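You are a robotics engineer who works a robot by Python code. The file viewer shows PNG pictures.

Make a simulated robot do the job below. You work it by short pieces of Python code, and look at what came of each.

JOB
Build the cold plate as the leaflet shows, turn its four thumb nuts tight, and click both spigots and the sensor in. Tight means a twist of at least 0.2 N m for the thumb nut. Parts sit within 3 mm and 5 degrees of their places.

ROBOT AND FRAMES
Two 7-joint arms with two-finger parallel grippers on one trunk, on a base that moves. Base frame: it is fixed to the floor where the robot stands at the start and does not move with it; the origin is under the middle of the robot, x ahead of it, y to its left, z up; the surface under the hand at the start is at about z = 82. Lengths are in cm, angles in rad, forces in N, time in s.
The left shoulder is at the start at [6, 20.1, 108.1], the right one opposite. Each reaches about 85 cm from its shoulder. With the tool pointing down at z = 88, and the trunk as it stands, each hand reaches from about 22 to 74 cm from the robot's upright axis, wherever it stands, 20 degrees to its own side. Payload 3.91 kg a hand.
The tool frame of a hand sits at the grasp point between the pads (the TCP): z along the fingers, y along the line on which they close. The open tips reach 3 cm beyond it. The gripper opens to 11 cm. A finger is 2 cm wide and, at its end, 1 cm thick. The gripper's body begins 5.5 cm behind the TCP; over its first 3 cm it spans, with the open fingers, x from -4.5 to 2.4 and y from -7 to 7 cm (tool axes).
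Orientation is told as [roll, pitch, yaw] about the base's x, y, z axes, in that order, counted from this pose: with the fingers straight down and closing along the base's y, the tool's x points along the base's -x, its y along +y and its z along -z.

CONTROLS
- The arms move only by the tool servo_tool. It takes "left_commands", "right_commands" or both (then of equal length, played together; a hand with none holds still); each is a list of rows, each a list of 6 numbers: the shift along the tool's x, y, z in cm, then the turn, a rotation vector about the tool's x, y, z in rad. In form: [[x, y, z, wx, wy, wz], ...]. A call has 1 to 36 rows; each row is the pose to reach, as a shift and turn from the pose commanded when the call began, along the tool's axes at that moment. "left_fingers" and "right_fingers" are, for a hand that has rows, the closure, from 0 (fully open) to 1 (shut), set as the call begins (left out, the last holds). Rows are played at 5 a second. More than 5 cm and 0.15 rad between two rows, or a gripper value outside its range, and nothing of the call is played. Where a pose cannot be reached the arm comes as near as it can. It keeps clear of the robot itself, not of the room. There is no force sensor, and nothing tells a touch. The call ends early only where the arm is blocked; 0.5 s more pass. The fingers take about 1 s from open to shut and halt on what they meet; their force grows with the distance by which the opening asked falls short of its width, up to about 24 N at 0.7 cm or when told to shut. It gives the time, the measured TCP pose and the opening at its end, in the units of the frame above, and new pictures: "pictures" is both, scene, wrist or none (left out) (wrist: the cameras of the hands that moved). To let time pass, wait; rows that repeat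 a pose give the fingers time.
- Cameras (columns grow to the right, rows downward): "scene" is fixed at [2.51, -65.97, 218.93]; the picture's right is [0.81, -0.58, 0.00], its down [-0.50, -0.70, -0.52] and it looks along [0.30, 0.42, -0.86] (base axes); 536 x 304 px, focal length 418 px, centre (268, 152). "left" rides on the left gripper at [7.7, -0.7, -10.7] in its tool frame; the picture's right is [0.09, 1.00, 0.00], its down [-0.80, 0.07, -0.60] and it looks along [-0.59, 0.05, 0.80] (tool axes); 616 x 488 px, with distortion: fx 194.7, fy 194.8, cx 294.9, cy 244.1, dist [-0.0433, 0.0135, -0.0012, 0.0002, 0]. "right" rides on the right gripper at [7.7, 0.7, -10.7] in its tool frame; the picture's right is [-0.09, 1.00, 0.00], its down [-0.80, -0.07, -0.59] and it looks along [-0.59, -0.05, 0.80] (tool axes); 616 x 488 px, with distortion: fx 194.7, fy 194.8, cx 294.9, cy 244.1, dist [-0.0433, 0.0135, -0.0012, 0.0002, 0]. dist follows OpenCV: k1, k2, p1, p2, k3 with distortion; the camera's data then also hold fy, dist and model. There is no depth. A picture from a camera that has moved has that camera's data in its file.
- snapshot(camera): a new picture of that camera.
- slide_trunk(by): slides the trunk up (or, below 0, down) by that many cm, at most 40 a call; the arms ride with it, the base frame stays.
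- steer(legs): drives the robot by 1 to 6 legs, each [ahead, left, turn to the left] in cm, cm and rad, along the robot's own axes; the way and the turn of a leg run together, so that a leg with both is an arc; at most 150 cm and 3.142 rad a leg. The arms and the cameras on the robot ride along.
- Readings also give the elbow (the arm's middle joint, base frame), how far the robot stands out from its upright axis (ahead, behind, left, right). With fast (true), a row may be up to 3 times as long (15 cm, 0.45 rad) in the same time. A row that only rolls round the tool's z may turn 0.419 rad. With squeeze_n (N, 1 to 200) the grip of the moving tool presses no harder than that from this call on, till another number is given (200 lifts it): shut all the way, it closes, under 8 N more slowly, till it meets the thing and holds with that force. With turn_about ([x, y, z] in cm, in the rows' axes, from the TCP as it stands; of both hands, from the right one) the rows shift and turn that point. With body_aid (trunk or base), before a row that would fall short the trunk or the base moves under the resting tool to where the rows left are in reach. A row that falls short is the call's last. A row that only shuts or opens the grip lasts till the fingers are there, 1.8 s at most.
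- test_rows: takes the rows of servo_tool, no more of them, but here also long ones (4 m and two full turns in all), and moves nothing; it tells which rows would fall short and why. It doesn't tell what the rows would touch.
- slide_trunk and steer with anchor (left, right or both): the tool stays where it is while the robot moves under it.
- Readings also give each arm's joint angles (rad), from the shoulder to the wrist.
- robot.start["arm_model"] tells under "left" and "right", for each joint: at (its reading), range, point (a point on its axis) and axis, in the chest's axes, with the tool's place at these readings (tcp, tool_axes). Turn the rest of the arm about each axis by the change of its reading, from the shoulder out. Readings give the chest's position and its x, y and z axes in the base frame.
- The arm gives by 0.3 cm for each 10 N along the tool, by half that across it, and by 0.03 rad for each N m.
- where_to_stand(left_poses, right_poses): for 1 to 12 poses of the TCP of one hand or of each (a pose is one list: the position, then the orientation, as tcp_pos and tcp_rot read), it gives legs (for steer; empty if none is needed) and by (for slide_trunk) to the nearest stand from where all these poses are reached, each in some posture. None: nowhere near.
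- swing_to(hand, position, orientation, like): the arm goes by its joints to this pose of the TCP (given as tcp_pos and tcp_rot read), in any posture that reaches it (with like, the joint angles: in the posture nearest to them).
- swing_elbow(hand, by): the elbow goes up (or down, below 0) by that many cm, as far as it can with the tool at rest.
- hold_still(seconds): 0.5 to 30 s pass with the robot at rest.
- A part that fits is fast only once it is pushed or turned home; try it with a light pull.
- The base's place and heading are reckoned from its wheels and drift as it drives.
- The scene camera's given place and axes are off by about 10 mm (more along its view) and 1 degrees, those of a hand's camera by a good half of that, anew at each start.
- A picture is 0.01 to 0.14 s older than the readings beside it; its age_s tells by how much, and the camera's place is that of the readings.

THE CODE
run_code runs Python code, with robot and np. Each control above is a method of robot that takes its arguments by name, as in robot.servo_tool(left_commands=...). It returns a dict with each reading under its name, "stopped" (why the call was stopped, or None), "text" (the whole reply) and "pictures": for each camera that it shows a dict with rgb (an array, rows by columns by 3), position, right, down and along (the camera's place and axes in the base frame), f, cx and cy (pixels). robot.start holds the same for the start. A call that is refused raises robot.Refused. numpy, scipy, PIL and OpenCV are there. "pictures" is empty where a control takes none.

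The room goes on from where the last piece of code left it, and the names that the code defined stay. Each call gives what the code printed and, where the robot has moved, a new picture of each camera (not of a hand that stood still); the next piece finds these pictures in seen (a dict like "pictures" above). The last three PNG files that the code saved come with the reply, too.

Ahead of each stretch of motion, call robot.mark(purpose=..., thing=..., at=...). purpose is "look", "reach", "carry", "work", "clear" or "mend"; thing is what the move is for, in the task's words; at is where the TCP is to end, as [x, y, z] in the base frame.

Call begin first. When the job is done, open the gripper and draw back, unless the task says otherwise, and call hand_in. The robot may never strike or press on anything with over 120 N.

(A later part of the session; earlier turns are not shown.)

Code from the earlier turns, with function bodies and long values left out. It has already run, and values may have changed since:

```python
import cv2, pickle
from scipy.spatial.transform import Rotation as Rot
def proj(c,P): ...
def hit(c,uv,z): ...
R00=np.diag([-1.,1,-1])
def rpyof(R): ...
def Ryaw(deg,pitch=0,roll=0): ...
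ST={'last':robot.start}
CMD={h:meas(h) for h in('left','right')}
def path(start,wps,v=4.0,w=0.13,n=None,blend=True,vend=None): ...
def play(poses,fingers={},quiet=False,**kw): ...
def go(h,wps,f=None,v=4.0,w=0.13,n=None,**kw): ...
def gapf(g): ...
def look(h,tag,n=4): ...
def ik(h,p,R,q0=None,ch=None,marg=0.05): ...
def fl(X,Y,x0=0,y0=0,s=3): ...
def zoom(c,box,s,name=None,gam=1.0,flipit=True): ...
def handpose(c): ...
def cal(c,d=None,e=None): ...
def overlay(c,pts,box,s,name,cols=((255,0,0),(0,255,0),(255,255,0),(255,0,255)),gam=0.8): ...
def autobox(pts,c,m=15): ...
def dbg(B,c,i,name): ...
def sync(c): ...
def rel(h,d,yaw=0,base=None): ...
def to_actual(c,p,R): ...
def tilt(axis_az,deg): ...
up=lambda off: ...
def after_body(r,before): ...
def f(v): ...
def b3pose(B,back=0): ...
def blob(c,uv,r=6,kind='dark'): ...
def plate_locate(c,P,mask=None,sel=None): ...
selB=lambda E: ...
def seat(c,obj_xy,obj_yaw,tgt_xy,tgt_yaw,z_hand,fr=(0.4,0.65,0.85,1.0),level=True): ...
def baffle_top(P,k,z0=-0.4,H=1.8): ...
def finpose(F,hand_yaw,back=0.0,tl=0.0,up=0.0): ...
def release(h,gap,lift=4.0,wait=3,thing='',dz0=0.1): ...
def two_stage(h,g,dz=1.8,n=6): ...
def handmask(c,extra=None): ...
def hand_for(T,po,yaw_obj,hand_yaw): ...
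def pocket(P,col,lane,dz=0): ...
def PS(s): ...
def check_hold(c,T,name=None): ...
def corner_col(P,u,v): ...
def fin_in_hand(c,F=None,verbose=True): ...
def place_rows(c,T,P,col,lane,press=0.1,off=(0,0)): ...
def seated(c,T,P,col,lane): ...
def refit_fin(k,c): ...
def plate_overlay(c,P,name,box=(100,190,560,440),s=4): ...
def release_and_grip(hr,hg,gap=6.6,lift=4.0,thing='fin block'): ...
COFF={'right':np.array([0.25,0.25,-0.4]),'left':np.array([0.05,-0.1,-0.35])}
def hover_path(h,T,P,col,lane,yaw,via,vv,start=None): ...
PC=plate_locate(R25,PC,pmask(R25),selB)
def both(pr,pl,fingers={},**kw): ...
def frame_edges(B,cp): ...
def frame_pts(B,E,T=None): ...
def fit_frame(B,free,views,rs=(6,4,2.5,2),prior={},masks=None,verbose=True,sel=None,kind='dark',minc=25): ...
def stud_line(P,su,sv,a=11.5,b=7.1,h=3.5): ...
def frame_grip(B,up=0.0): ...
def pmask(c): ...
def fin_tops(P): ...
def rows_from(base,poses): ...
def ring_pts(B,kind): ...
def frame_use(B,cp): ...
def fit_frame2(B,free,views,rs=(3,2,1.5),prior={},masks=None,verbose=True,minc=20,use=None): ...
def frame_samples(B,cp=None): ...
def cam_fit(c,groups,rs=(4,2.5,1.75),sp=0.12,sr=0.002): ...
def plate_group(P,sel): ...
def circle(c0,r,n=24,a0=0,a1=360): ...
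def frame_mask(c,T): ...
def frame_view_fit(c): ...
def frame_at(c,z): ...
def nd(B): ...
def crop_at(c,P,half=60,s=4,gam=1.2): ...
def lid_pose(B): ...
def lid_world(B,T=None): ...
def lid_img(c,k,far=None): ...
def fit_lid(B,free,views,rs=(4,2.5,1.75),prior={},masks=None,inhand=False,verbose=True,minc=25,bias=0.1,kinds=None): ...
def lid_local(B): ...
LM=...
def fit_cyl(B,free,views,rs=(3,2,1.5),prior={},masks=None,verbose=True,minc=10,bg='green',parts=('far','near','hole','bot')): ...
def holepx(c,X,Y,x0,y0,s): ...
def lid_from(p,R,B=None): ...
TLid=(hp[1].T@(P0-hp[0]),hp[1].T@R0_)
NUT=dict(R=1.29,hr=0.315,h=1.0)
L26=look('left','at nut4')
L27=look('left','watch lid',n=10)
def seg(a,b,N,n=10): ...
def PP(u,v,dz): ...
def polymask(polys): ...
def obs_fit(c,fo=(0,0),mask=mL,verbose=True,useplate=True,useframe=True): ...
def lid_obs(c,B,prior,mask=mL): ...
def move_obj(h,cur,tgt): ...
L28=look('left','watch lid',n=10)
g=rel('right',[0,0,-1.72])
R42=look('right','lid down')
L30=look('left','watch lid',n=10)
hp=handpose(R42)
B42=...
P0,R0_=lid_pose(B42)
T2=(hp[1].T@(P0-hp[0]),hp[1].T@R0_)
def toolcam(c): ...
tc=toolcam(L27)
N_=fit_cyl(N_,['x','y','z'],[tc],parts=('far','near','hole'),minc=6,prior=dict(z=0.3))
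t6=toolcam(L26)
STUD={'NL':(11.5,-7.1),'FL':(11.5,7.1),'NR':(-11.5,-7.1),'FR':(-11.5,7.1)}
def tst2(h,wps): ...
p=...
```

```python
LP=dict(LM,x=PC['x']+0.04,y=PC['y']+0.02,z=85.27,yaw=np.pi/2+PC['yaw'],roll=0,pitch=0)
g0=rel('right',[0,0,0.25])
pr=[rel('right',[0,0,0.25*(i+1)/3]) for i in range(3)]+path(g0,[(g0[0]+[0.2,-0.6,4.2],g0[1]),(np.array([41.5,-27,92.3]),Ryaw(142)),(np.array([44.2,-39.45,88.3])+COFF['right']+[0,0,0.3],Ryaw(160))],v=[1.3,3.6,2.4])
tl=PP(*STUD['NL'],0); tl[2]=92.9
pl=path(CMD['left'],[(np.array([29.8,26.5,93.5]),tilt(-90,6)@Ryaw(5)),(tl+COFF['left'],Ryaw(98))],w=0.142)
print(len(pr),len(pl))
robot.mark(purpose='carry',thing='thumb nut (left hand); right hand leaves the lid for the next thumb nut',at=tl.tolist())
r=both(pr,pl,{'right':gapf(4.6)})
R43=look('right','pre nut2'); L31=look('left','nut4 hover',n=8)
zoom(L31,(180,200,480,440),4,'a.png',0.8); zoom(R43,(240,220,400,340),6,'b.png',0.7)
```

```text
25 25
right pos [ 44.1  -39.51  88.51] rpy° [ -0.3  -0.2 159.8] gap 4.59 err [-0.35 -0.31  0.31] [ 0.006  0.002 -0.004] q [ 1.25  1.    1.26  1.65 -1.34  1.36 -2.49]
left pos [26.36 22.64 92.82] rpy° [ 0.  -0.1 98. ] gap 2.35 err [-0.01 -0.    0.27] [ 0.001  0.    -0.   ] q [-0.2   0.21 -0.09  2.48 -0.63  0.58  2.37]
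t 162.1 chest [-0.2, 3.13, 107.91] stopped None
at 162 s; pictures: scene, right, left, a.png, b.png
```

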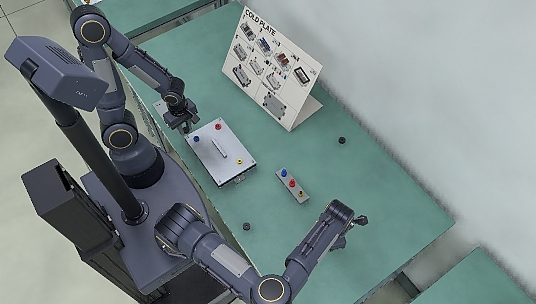

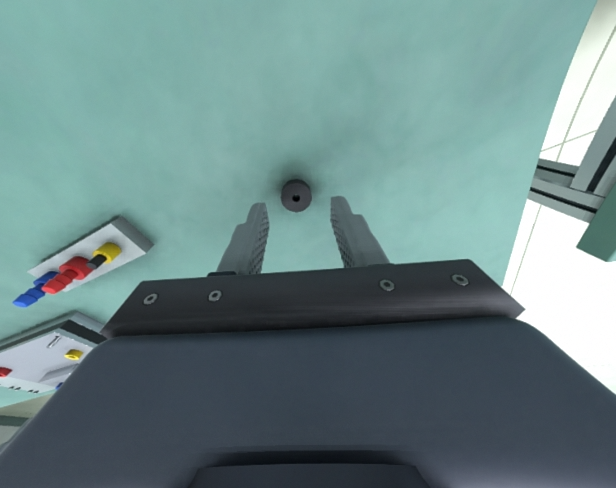

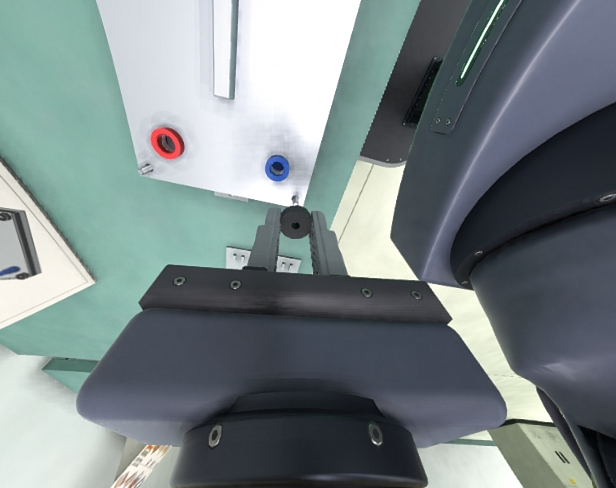

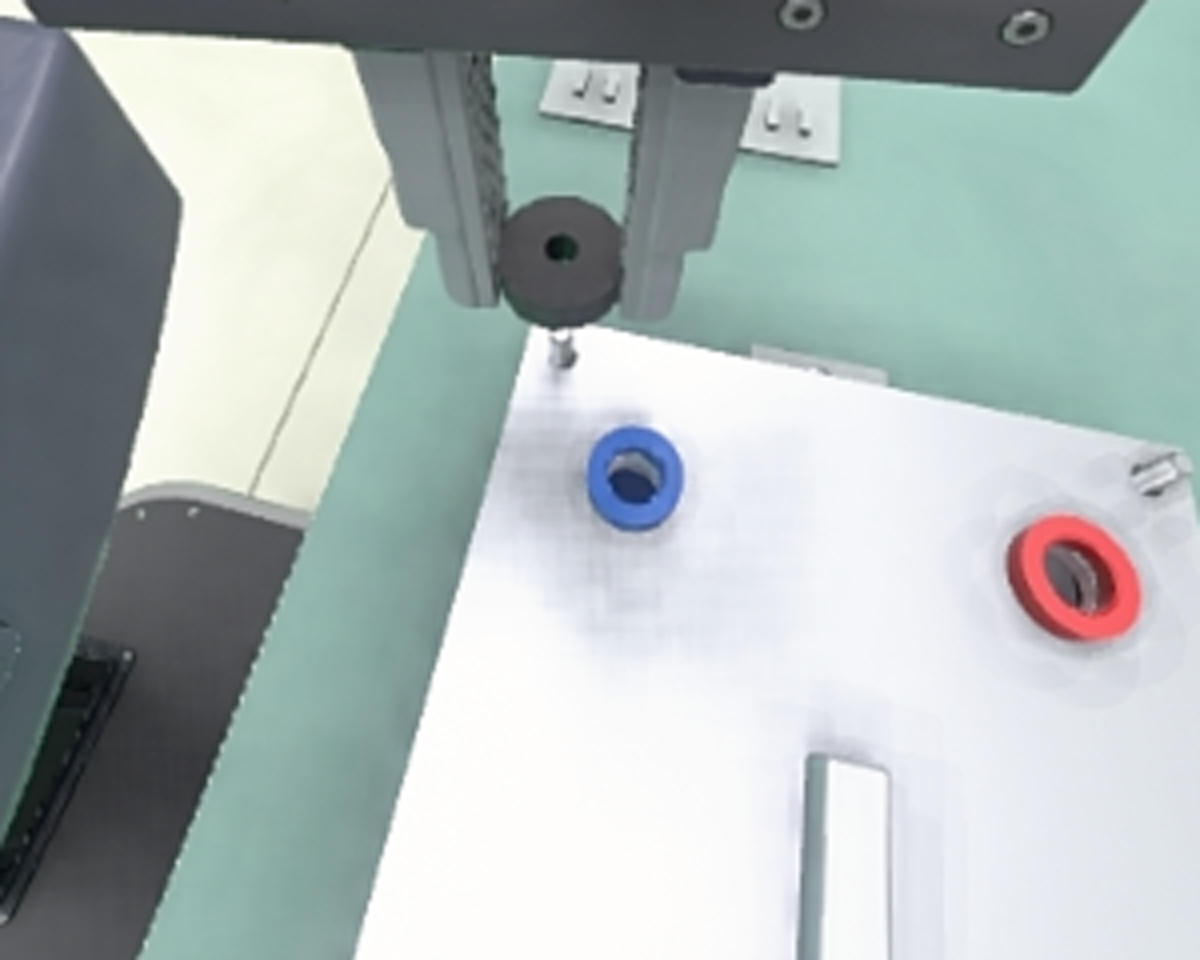

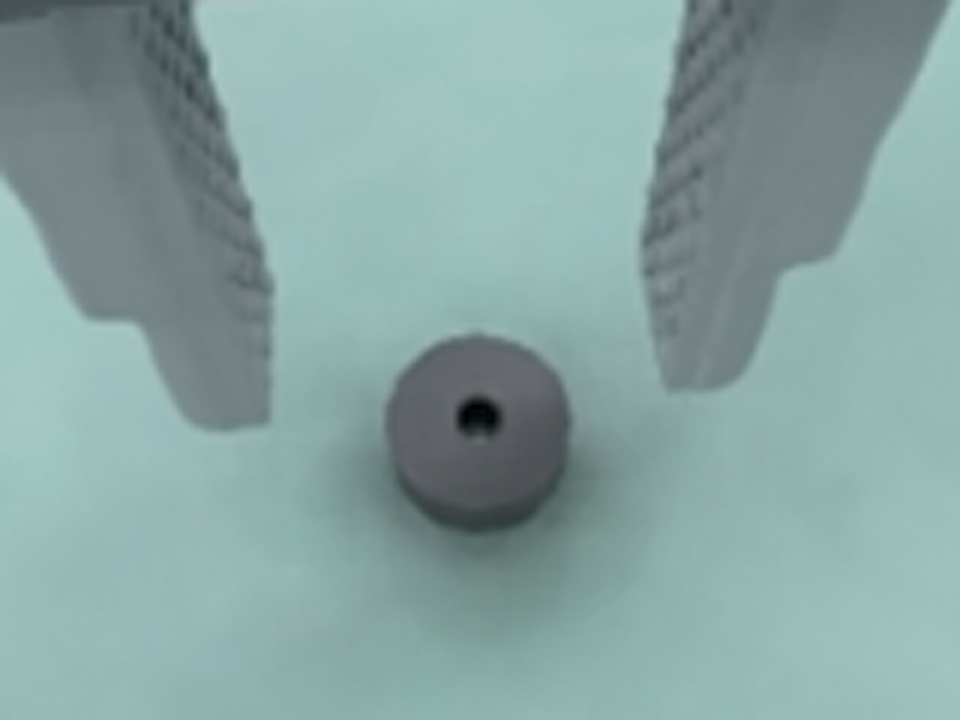

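```python
def occl_mask(c,cyls,base=None):
    """mask without the hand and without upright cylinders (x,y,z0,z1,r)"""
    m=(handmask(c) if base is None else base).copy().astype(np.uint8); cc=cal(c,None,c.get('e'))
    for x,y,z0,z1,r in cyls:
        P=proj(cc,np.r_[circle([x,y,z0],r,16)[0],circle([x,y,z1],r,16)[0]])
        if (abs(P)<3000).all(): cv2.fillConvexPoly(m,cv2.convexHull(np.round(P).astype(np.int32)),0)
    return m
OCC={}
def lid_cam(c,rs=(4,2.5,1.75),sp=0.15,sr=0.002,cyls=(),name=None):
    c.pop('e',None); m=occl_mask(c,list(OCC.values())+list(cyls)); gs=[]; cc=cal(c)
    for k,X,N,T in lid_world(LP):
        if k=='hole': continue
        v=X-cc['position']; v/=np.linalg.norm(v,axis=1,keepdims=True); ok=v@cc['along']>0.45
        if k[1:]=='o':
            far=((cc['position']-X)*N).sum(1)>0
            for f_ in(True,False):
                s=ok&(far==f_)
                if s.any(): gs.append((X[s],N[s],T[s],lid_img(c,k,f_),25,m,0.4))
        elif ok.any(): gs.append((X[ok],N[ok],T[ok],lid_img(c,k),20,m,0.3 if k=='out' else 0.5))
    hp=cam_fit(c,gs,rs=rs,sp=sp,sr=sr)
    if name:
        b,s=autobox(c['dbg'],c); overlay(c,c['dbg'],b,s,name)
    return hp
hp=lid_cam(L31,name='a.png')
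def nut_in_hand(c,z=-2.05,sz=0.05,name=None,**kw):
    tc=toolcam(c); N_=fit_cyl(dict(NUT,x=0,y=0,z=z),['x','y','z'],[tc],parts=('far','near','hole'),minc=6,prior=dict(z=sz),**kw)
    if name: dbg(N_,tc,0,name)
    return R00@np.array([N_['x'],N_['y'],N_['z']])
tn=nut_in_hand(L31); print('nut top',hp[0]+hp[1]@tn,'stud',PP(*STUD['NL'],3.5))
cc=cal(L31,None,L31['e']); st=np.r_[circle(PP(*STUD['NL'],3.5),0.2,8)[0],circle(PP(*STUD['NL'],2.07),0.3,8)[0]]
overlay(L31,[proj(cc,st)],(305,270,337,300),28,'b.png')
q=hit(cal(R43),fl(479,416,240,220,6),83.3); N2=fit_cyl(dict(NUT,x=q[0],y=q[1],z=83.28),['x','y','z'],[R43],prior=dict(z=0.07)); print(handpose(R43)[0])
```

```text
n [47, 16, 13, 11, 15, 14, 9] med 0.45 hand [26.396 22.638 92.77 ] [-1.100e-01 -2.000e-02  9.797e+01] raw [26.25 22.67 92.81] [ 2.000e-02 -9.000e-02  9.793e+01]
{'x': 0.041, 'y': 0.062, 'z': -2.05} sd [0.026 0.008 0.041] n 52 med px 0.11
nut top [26.33333868 22.67155007 90.7203872 ] stud [26.31599093 22.74023805 86.69926322]
{'x': 44.242, 'y': -39.285, 'z': 83.215} sd [0.019 0.01  0.049] n 69 med px 0.10
[ 44.09306946 -39.43737932  88.53099168]
at 162 s; pictures: a.png, b.png
```

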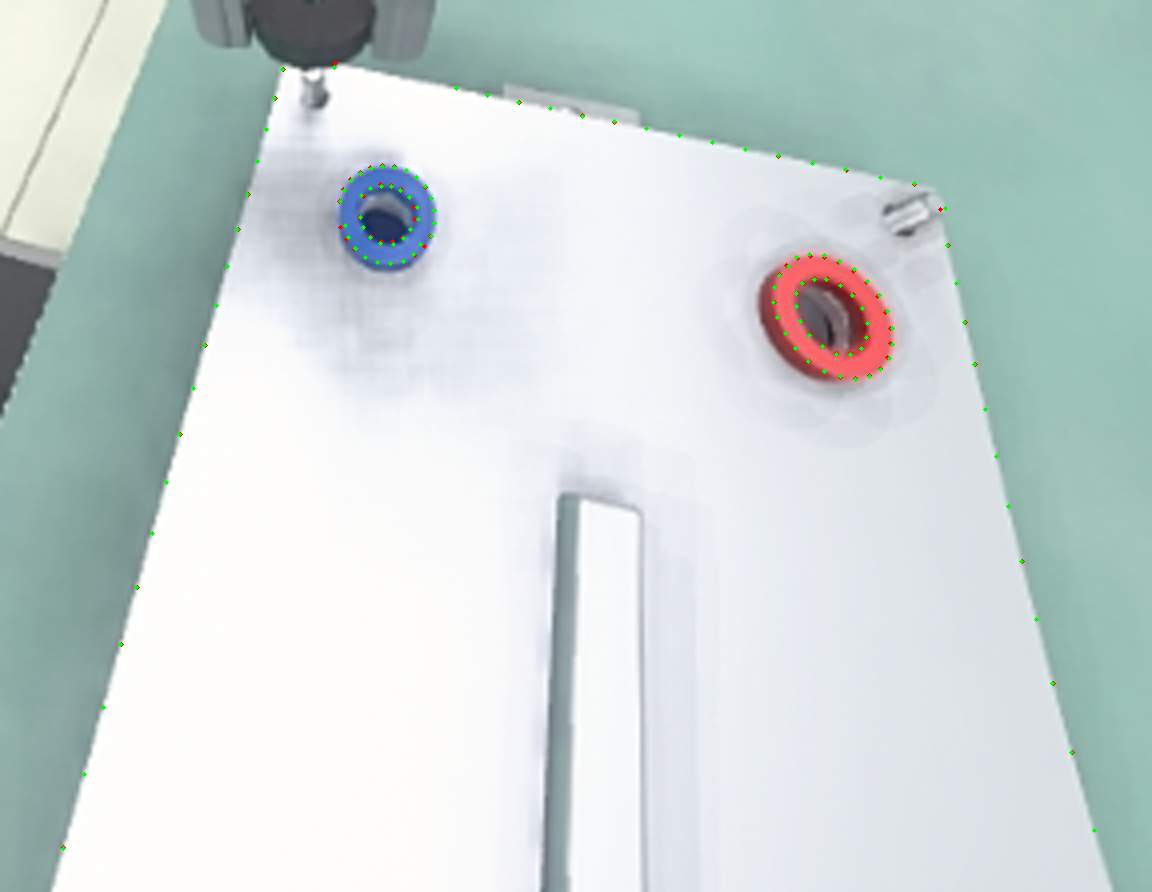

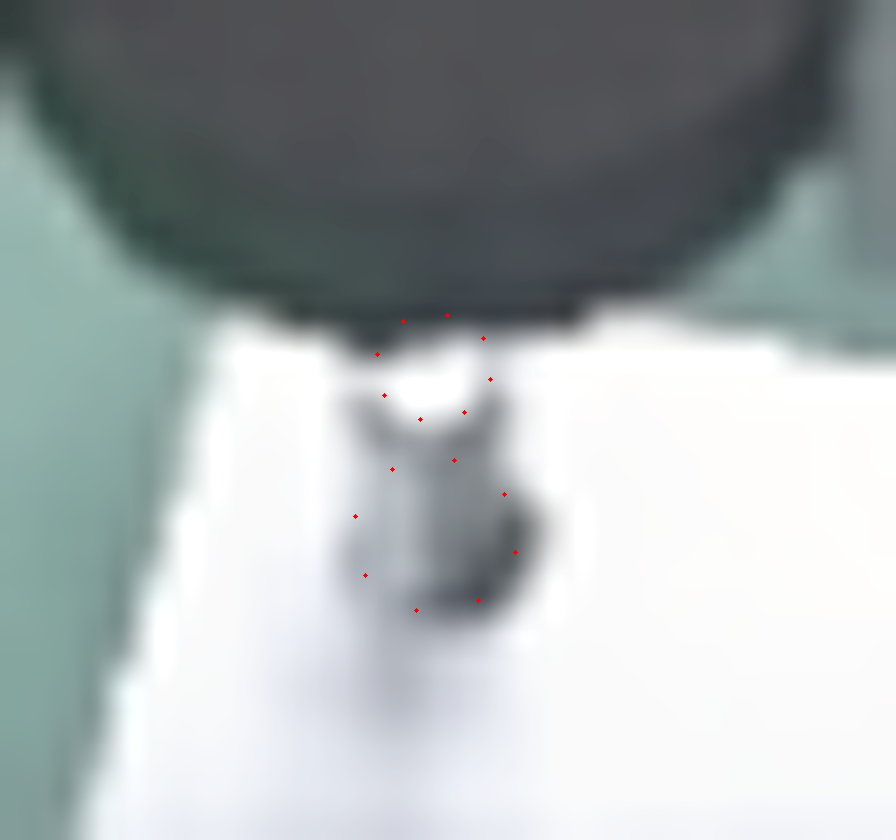

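```python
SP={k:PP(*v,3.5)+[-0.01,0,0] for k,v in STUD.items()}
Rt=Ryaw(110)
gL=to_actual(L31,np.r_[SP['NL'][:2],87.8]-Rt@tn,Rt)
pl=path(CMD['left'],[(gL[0]+[0,0,1.1],gL[1]),gL],v=[0.7,0.3],n=8)
gR=to_actual(R43,[N2['x'],N2['y'],N2['z']+2.0],Ryaw(160))
pr=two_stage('right',gR,dz=1.5,n=6)
robot.mark(purpose='carry',thing='thumb nut',at=gL[0].tolist())
r=both(pr,pl)
L32=look('left','nut4 on stud',n=6); R44=look('right','at nut2')
hp=lid_cam(L32); tn=nut_in_hand(L32); print('nut top',hp[0]+hp[1]@tn,'stud',SP['NL'])
N2b=fit_cyl(N2,['x','y','z'],[R44],prior=dict(z=0.07)); h_=handpose(R44); print(h_[0], h_[1].T@(np.array([N2b['x'],N2b['y'],N2b['z']])-h_[0]))
zoom(L32,(260,225,390,335),9,'a.png',0.8)
```

```text
right pos [ 44.   -39.31  85.26] rpy° [ 3.000e-01 -1.000e-01  1.598e+02] gap 4.59 err [-0.6  -0.26  0.38] [ 0.005  0.007 -0.009] q [ 1.24  1.06  1.21  1.65 -1.41  1.31 -2.46]
left pos [26.31 22.9  90.08] rpy° [-1.000e-01  0.000e+00  1.103e+02] gap 2.35 err [-0.04  0.18  0.45] [ 0.002 -0.004  0.005] q [-0.22  0.33 -0.17  2.5  -0.75  0.44  2.68]
t 164.3 chest [-0.2, 3.11, 107.93] stopped None
n [37, 16, 13, 11, 15, 14, 8] med 0.43 hand [26.42  22.763 89.977] [-3.4000e-01  2.0000e-02  1.1009e+02] raw [26.24 22.85 90.03] [-1.1000e-01 -4.0000e-02  1.1023e+02]
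{'x': 0.06, 'y': 0.065, 'z': -2.078} sd [0.034 0.008 0.052] n 49 med px 0.09
nut top [26.35052736 22.80008159 87.89888693] stud [26.30599093 22.74023805 86.69926322]
{'x': 44.361, 'y': -39.271, 'z': 83.35} sd [0.02  0.009 0.037] n 60 med px 0.08
[ 44.34004128 -39.29199339  85.30439571] [ 0.01652014 -0.03786924  1.95466554]
at 164 s; pictures: scene, right, left, a.png
```

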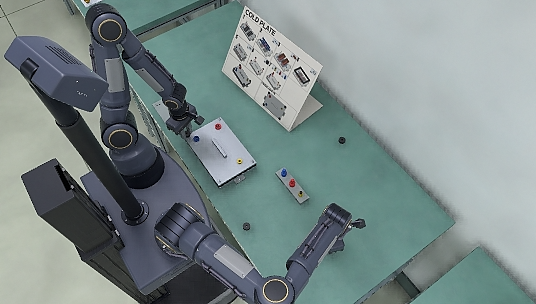

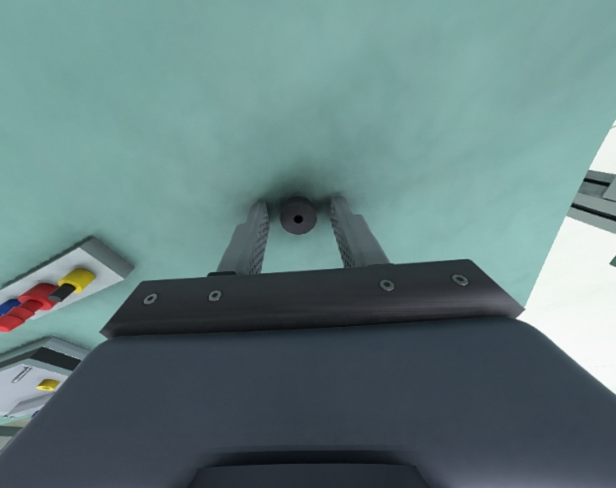

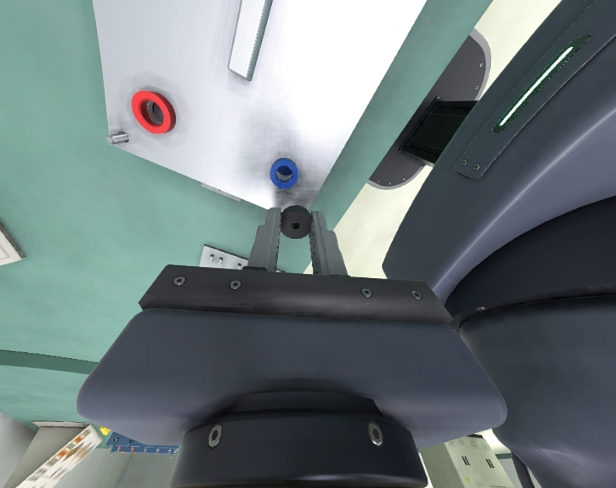

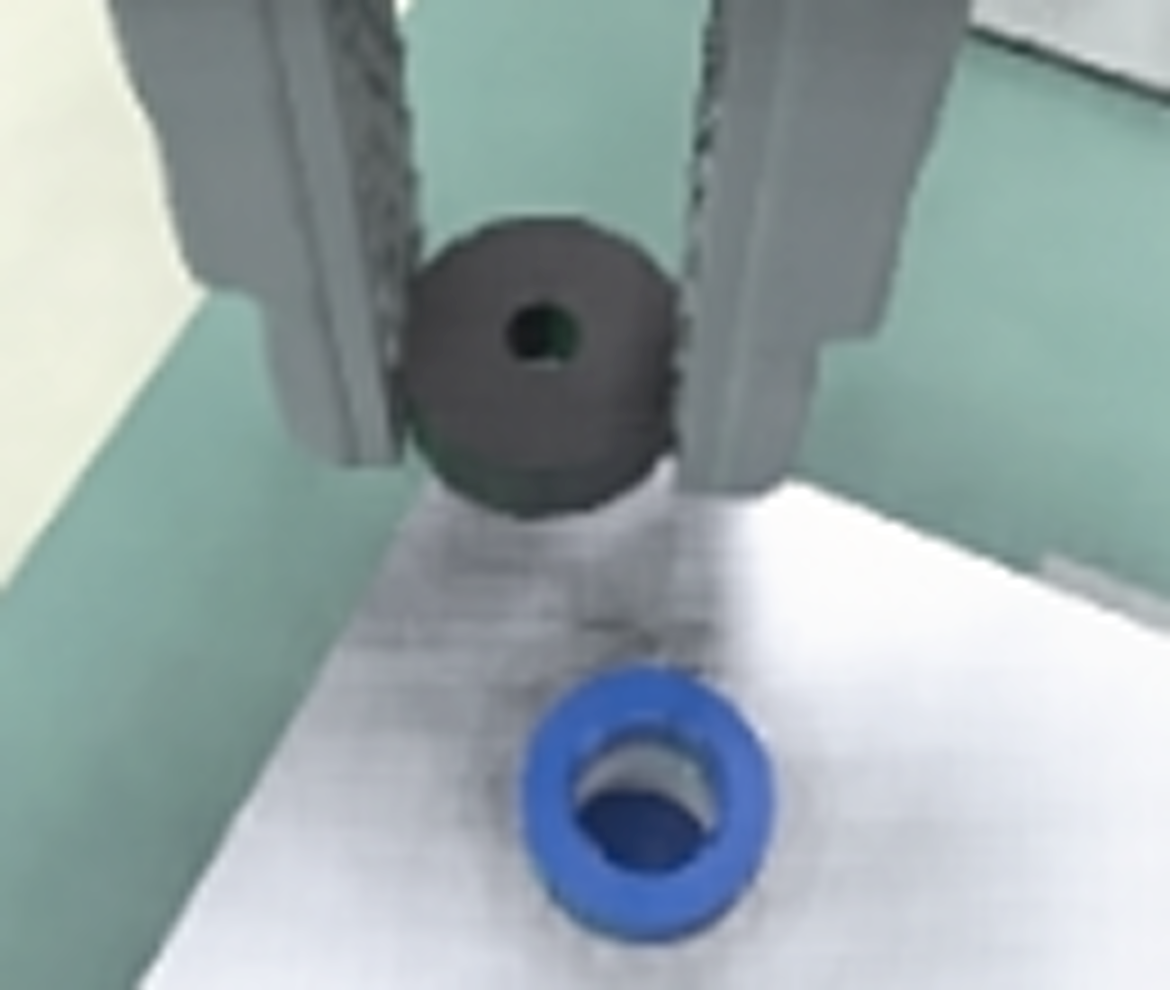

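```python
robot.mark(purpose='work',thing='thumb nut',at=(CMD['left'][0]+[0,0,-0.3]).tolist())
pl=[rel('left',[-0.03,-0.04,-0.1*(i+1)]) for i in range(3)]
r=play({'left':pl,'right':[CMD['right']]*3},{'right':1})
L33=look('left','nut4 pushed',n=6); R45=look('right','nut2 gripped',n=6)
hp=lid_cam(L33); tn=nut_in_hand(L33); print('nut top',hp[0]+hp[1]@tn,'stud',SP['NL'])
tnR=nut_in_hand(R45,z=-1.98,name='a.png')
```

```text
left pos [26.31 22.88 90.06] rpy° [  0.   -0.3 110.2] gap 2.35 err [-0.01  0.2   0.73] [0.006 0.    0.004] q [-0.22  0.33 -0.17  2.5  -0.75  0.44  2.69]
right pos [ 44.18 -39.41  85.1 ] rpy° [ 3.000e-01 -1.000e-01  1.601e+02] gap 2.34 err [-0.42 -0.36  0.22] [ 0.004  0.007 -0.003] q [ 1.24  1.06  1.21  1.65 -1.41  1.31 -2.47]
t 165.4 chest [-0.07, 3.24, 107.89] stopped None
n [38, 16, 13, 11, 16, 14, 9] med 0.52 hand [26.42  22.735 89.96 ] [ -0.27  -0.21 110.16] raw [26.23 22.73 89.9 ] [-8.0000e-02 -2.8000e-01  1.1022e+02]
{'x': 0.039, 'y': 0.064, 'z': -2.05} sd [0.025 0.008 0.039] n 54 med px 0.11
nut top [26.35287225 22.75984743 87.91012796] stud [26.30599093 22.74023805 86.69926322]
{'x': 0.034, 'y': 0.013, 'z': -2.006} sd [0.036 0.007 0.056] n 42 med px 0.09
at 165 s; pictures: scene, right, a.png
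```

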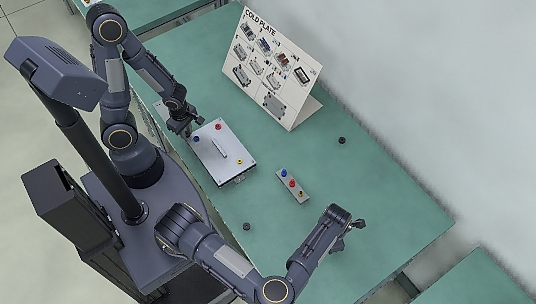

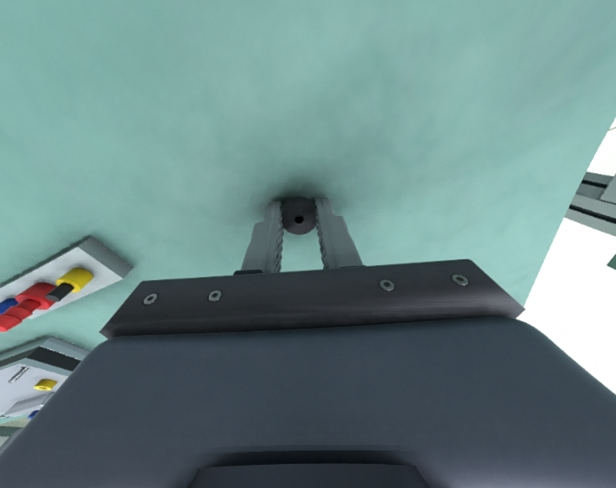

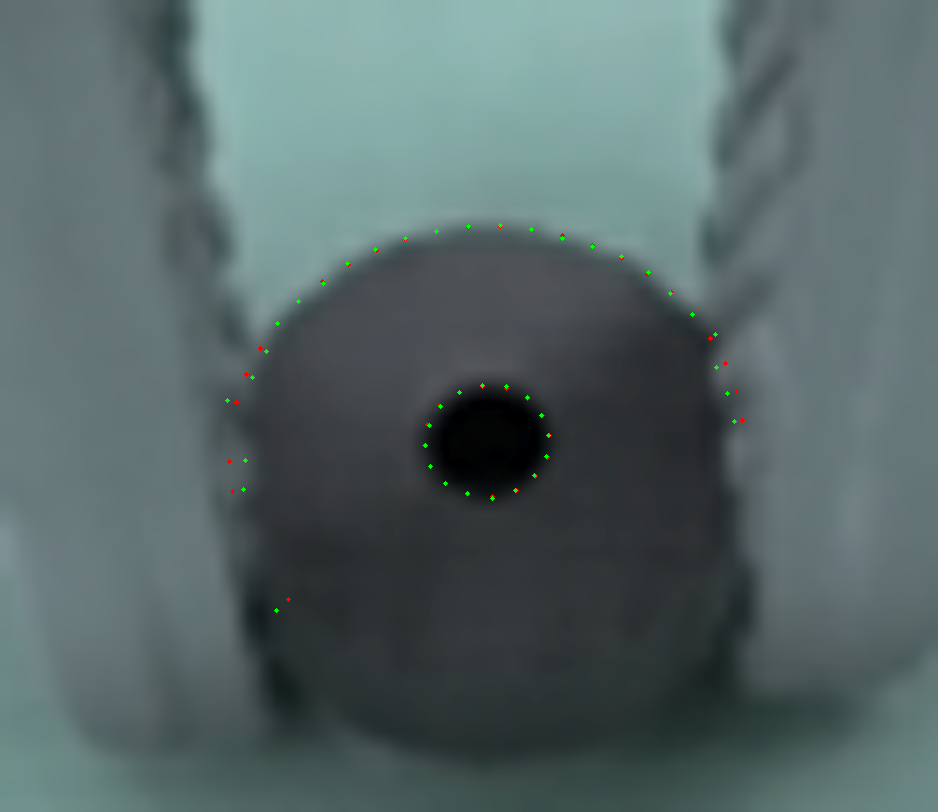

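```python
def roll_rows(start,ang,dz=0.0,lead=None,w=0.40):
    """turn about the tool's z by ang (rad; + is clockwise seen from above); the first and last short rows carry the shift"""
    s=np.sign(ang); A=abs(ang); p,R=start; out=[]
    e=min(0.14,A/3); n=max(1,int(np.ceil((A-2*e)/w)))
    angs=np.r_[e,e+(A-2*e)*np.arange(1,n+1)/n,A]
    d0=np.zeros(3) if lead is None else np.array(lead,float)
    for i,a in enumerate(angs):
        out.append((p+d0+([0,0,dz] if i==len(angs)-1 else 0),R@Rot.from_rotvec([0,0,s*a]).as_matrix()))
    return out
pl=roll_rows(CMD['left'],5.35,lead=[0,0,0.08])
tr=np.r_[SP['FR'][:2],92.6]
pr=path(CMD['right'],[(CMD['right'][0]+[0,0.8,4.5],Rot.from_euler('z',3,degrees=True).as_matrix()@CMD['right'][1]),(np.array([43,-26,92.6]),Ryaw(178)),(tr+COFF['right'],Ryaw(222))],v=[1.8,3.5,3.5])
print(len(pl),len(pr),np.degrees(rpyof(pl[3][1])))
robot.mark(purpose='work',thing='thumb nut',at=pl[-1][0].tolist())
r=both(pr,pl)
L34=look('left','nut4 stroke1',n=6); R46=look('right','nut2 hover',n=6)
hp=lid_cam(L34,name='a.png'); tn=nut_in_hand(L34); print('nut top',hp[0]+hp[1]@tn,'stud',SP['NL'])
hr=lid_cam(R46,name='b.png'); tnR=nut_in_hand(R46,z=-2.0); print('nut top',hr[0]+hr[1]@tnR,'stud',SP['FR'])
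```

```text
15 16 [1.25965578e-02 1.07621186e-01 3.49678576e+01]
right pos [40.43 -0.32 92.7 ] rpy° [  -0.3    0.2 -138.3] gap 2.34 err [-0.37 -0.34  0.5 ] [ 0.006  0.002 -0.004] q [ 0.35  1.2   1.22  1.87 -1.35  1.48 -2.46]
left pos [26.1  22.87 89.72] rpy° [  0.3  -0.3 163.4] gap 2.35 err [-0.22  0.19  0.31] [-0.002  0.005 -0.002] q [ 0.6   0.44  0.74  2.51 -1.14  0.71 -2.29]
t 169.7 chest [0.02, 3.34, 107.93] stopped None
n [42, 6, 1, 10, 16, 13, 9] med 0.5 hand [26.335 22.874 89.662] [  0.2   -0.2  163.26] raw [26.14 22.93 89.77] [  0.22  -0.17 163.36]
{'x': 0.255, 'y': 0.078, 'z': -2.366} sd [0.077 0.013 0.111] n 41 med px 0.15
nut top [26.05803768 22.86687563 87.29798347] stud [26.30599093 22.74023805 86.69926322]
n [42, 2, 0, 7, 16, 7, 11, 11, 6, 9] med 0.61 hand [40.511 -0.378 92.77 ] [  -0.31    0.24 -138.45] raw [40.56 -0.3  92.86] [  -0.35    0.17 -138.16]
{'x': 0.395, 'y': 0.001, 'z': -2.556} sd [0.072 0.009 0.107] n 44 med px 0.18
nut top [40.21471071 -0.6224665  90.21285923] stud [40.55351065 -0.2303558  86.69926322]
at 170 s; pictures: scene, right, left, a.png, b.png
```

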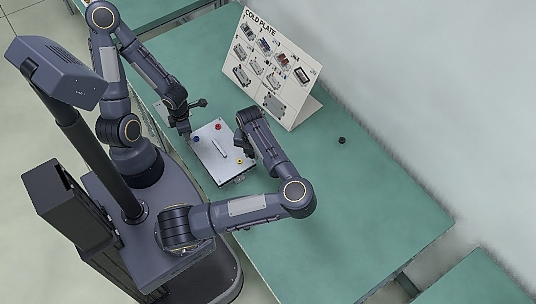

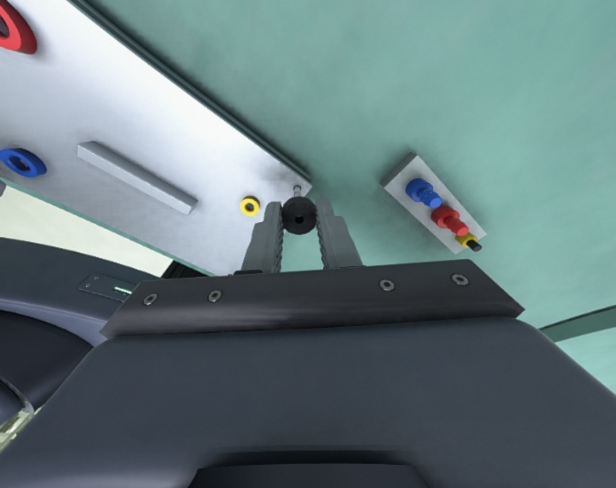

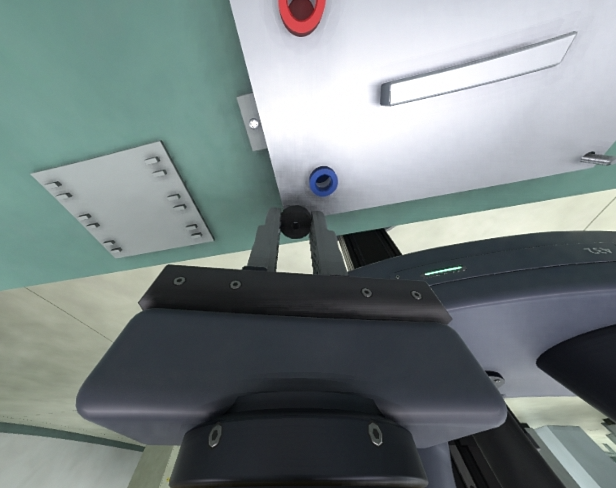

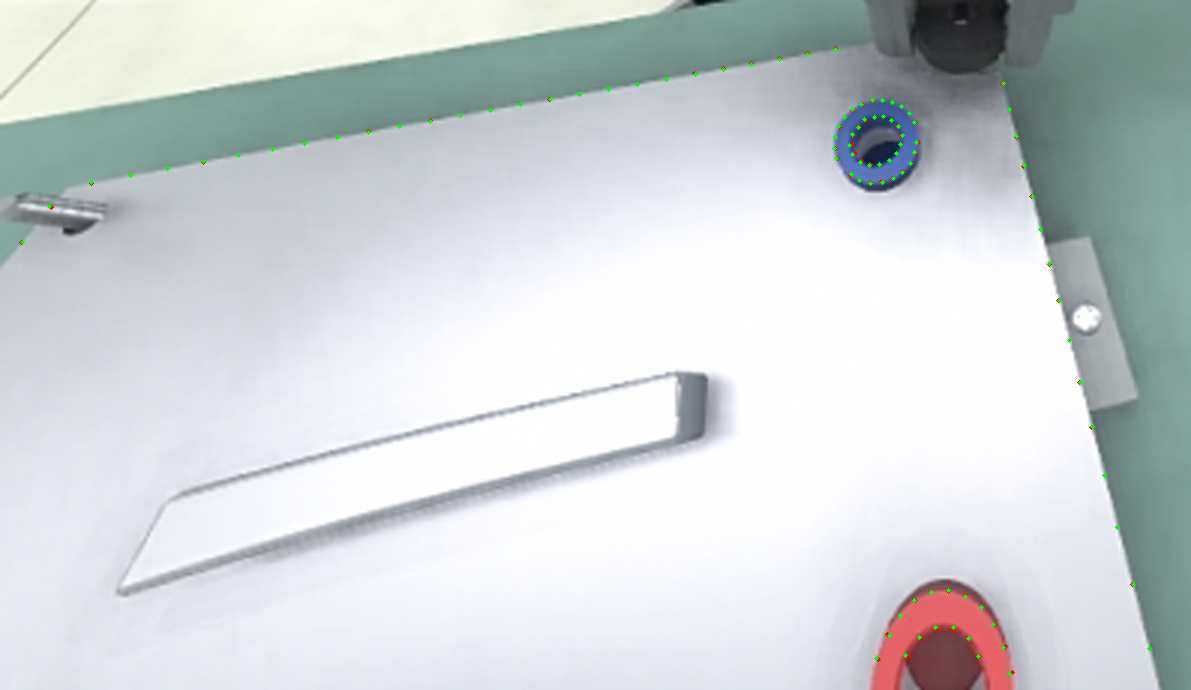

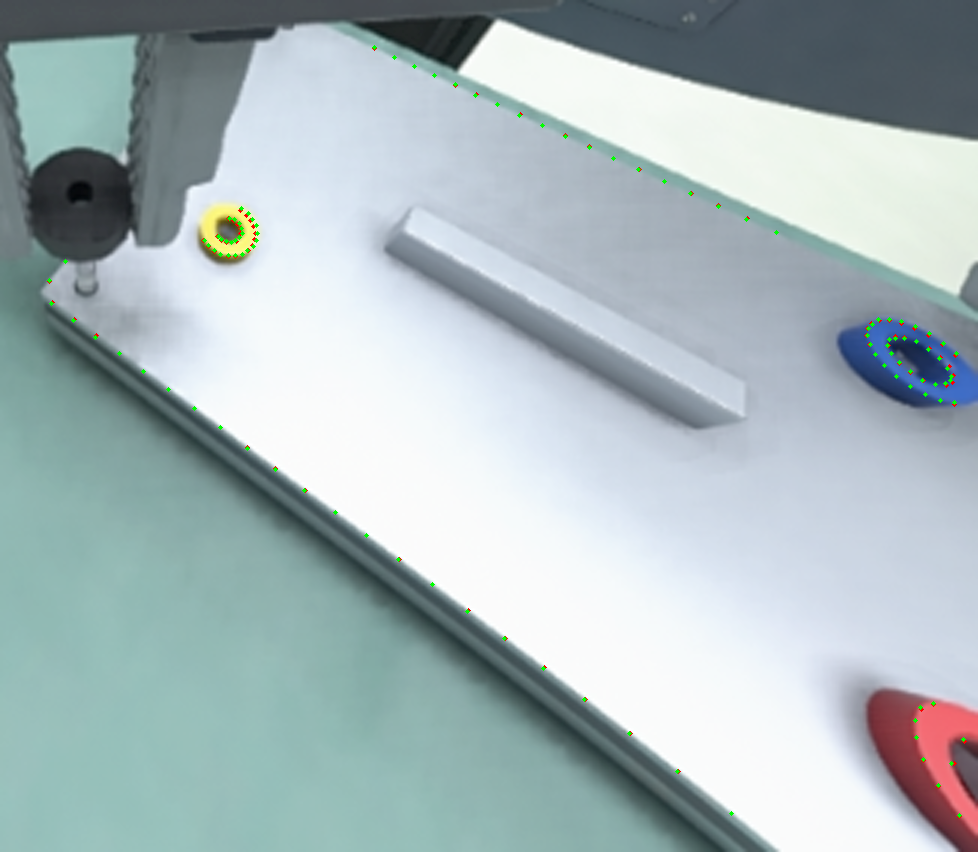

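```python
def nut_in_hand(c,z=-2.05,name=None,free=('x','y'),**kw):
    tc=toolcam(c); N_=fit_cyl(dict(NUT,x=0,y=0,z=z),list(free),[tc],parts=('far','near','hole'),minc=6,**kw)
    if name: dbg(N_,tc,0,name)
    return R00@np.array([N_['x'],N_['y'],N_['z']])
tn=nut_in_hand(L34,name='a.png'); print('L nut top',hp[0]+hp[1]@tn)
tnR=nut_in_hand(R46,z=-2.0); print('R nut top',hr[0]+hr[1]@tnR,'stud',SP['FR'])
cc=cal(R46,None,R46['e']); st=np.r_[circle(SP['FR'],0.2,8)[0],circle(SP['FR']-[0,0,1.43],0.3,8)[0]]
overlay(R46,[proj(cc,st)],(302,275,334,307),26,'b.png')
```

```text
{'x': 0.036, 'y': 0.052} sd [0.01  0.012] n 40 med px 0.20
L nut top [26.2760676  22.82936347 87.61275326]
{'x': 0.026, 'y': 0.013} sd [0.008 0.009] n 41 med px 0.18
R nut top [40.49895297 -0.39121026 90.77024953] stud [40.55351065 -0.2303558  86.69926322]
at 170 s; pictures: a.png, b.png
```

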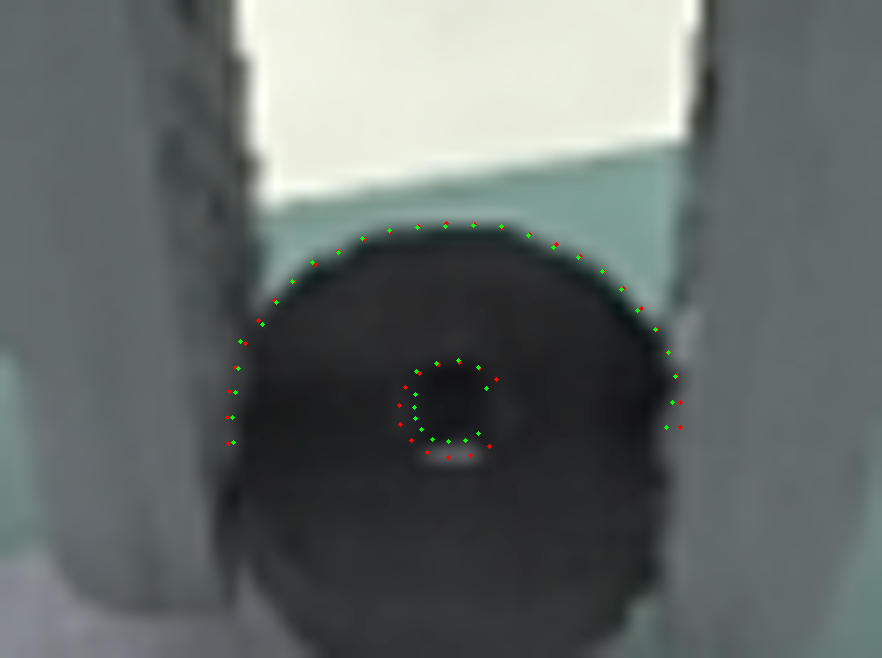

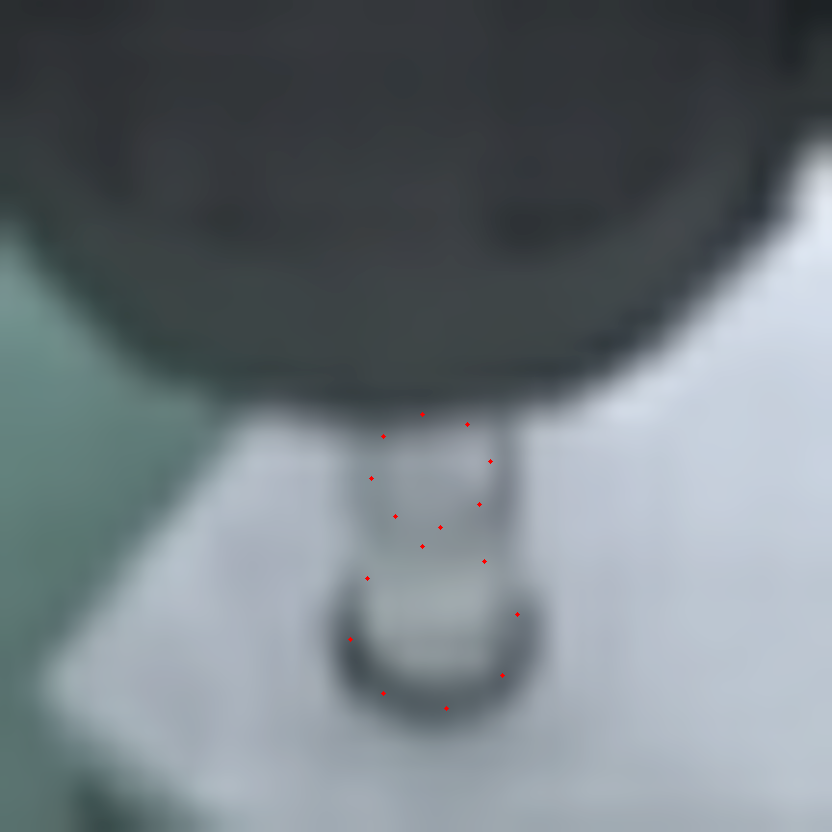

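```python
SP['FR']=SP['FR']+[-0.02,-0.02,0]
pl=[CMD['left']]*2+roll_rows(CMD['left'],-5.35)
Rt=Ryaw(234)
gR=to_actual(R46,np.r_[SP['FR'][:2],87.6]-Rt@tnR,Rt)
pr=path(CMD['right'],[(gR[0]+[0,0,1.3],gR[1]),gR],v=[0.55,0.25],n=10)
robot.mark(purpose='work',thing='thumb nut',at=gR[0].tolist())
r=both(pr,pl,{'left':gapf(3.4)})
L35=look('left','nut4 back',n=6); R47=look('right','nut2 on stud',n=6)
hp=lid_cam(L35); 
def nut_world(c,k,z,name=None,sz=0.3):
    c['nomask']=True; m=np.ones((488,616),np.uint8)
    N_=fit_cyl(dict(NUT,x=SP[k][0],y=SP[k][1],z=z),['x','y','z'],[c],prior=dict(x=0.02,y=0.02,z=sz),parts=('far','near','hole','bot'),minc=8)
    c.pop('nomask')
    if name: dbg(N_,c,0,name)
    return N_
N_=nut_world(L35,'NL',87.6,'a.png')
hr=lid_cam(R47); tnR=nut_in_hand(R47,z=-2.0); print('R nut top',hr[0]+hr[1]@tnR,'stud',SP['FR'])
```

```text
right pos [40.41 -0.24 89.54] rpy° [  -0.2   -0.5 -125.9] gap 2.34 err [-0.42 -0.42  0.51] [ 0.002  0.01  -0.006] q [ 0.35  1.27  1.17  1.87 -1.43  1.46 -2.66]
left pos [26.31 22.84 89.64] rpy° [1.000e-01 2.000e-01 1.101e+02] gap 3.41 err [-0.01  0.16  0.23] [-0.004 -0.001  0.002] q [-0.22  0.35 -0.17  2.5  -0.77  0.42  2.7 ]
t 174.3 chest [-0.05, 3.12, 107.94] stopped None
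n [38, 16, 13, 11, 16, 14, 7] med 0.52 hand [26.414 22.708 89.615] [-7.0000e-02  5.0000e-02  1.0998e+02] raw [26.19 22.72 89.67] [ 2.3000e-01 -4.0000e-02  1.1005e+02]
{'x': 26.271, 'y': 22.808, 'z': 87.027} sd [0.012 0.023 0.045] n 69 med px 0.11
n [20, 15, 9, 9] med 0.35 hand [40.492 -0.262 89.332] [  -0.32   -0.5  -126.11] raw [40.6  -0.2  89.57] [  -0.14   -0.47 -125.93]
{'x': 0.027, 'y': 0.016} sd [0.008 0.009] n 43 med px 0.17
R nut top [40.46954657 -0.30171532 87.33203683] stud [40.53351065 -0.2503558  86.69926322]
at 174 s; pictures: scene, right, left, a.png
```

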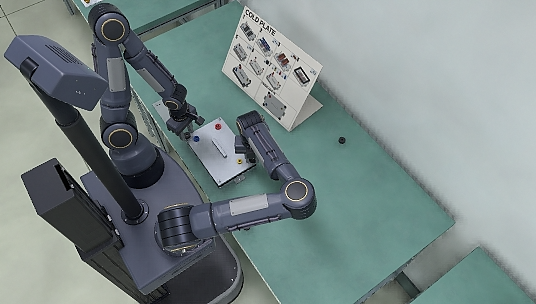

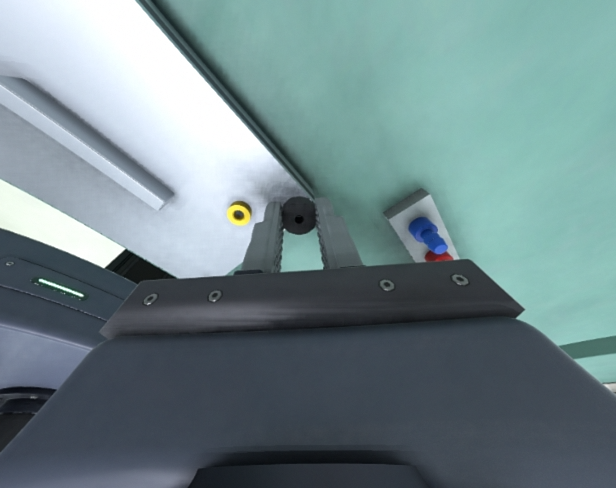

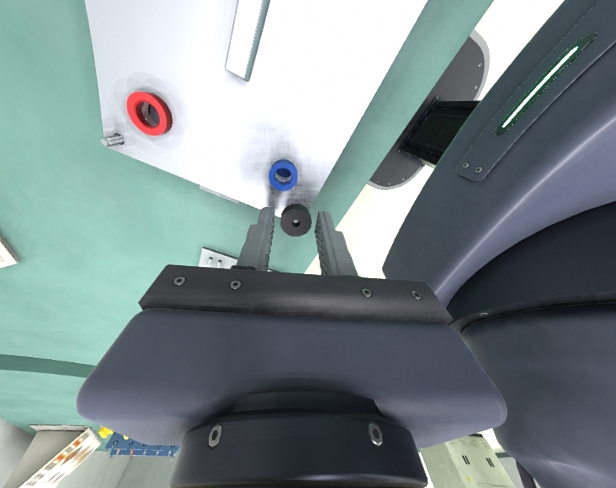

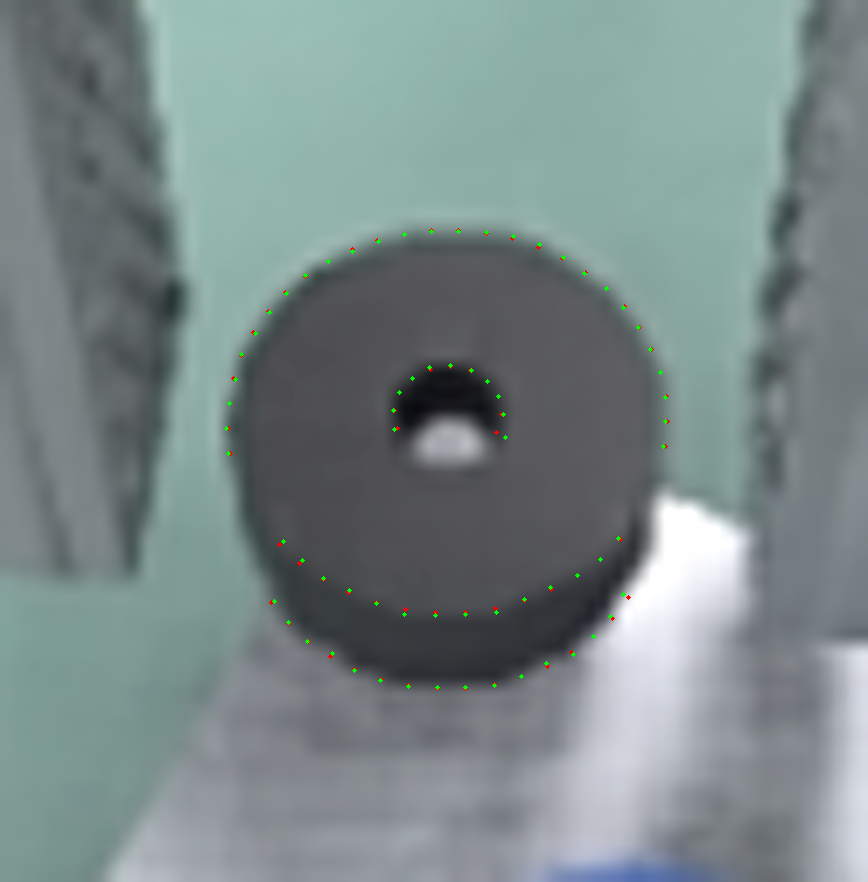

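```python
hr=lid_cam(R47,name='a.png')
print(NUT, handpose(R46)[0]-R46['hp'][0], handpose(R47)[0]-R47['hp'][0], R46['cmd'][0]-R46['hp'][0],R47['cmd'][0]-R47['hp'][0])
zoom(R46,(100,200,260,330),7,'b.png',0.8)
```

```text
n [20, 15, 9, 9] med 0.35 hand [40.492 -0.262 89.332] [  -0.32   -0.5  -126.11] raw [40.6  -0.2  89.57] [  -0.14   -0.47 -125.93]
{'R': 1.29, 'hr': 0.315, 'h': 1.0} [0.04706539 0.08162476 0.09177339] [0.10814869 0.06025251 0.23334912] [ 0.29293278  0.39753605 -0.5703841 ] [ 0.33943992  0.43827897 -0.3021662 ]
at 174 s; pictures: a.png, b.png
```

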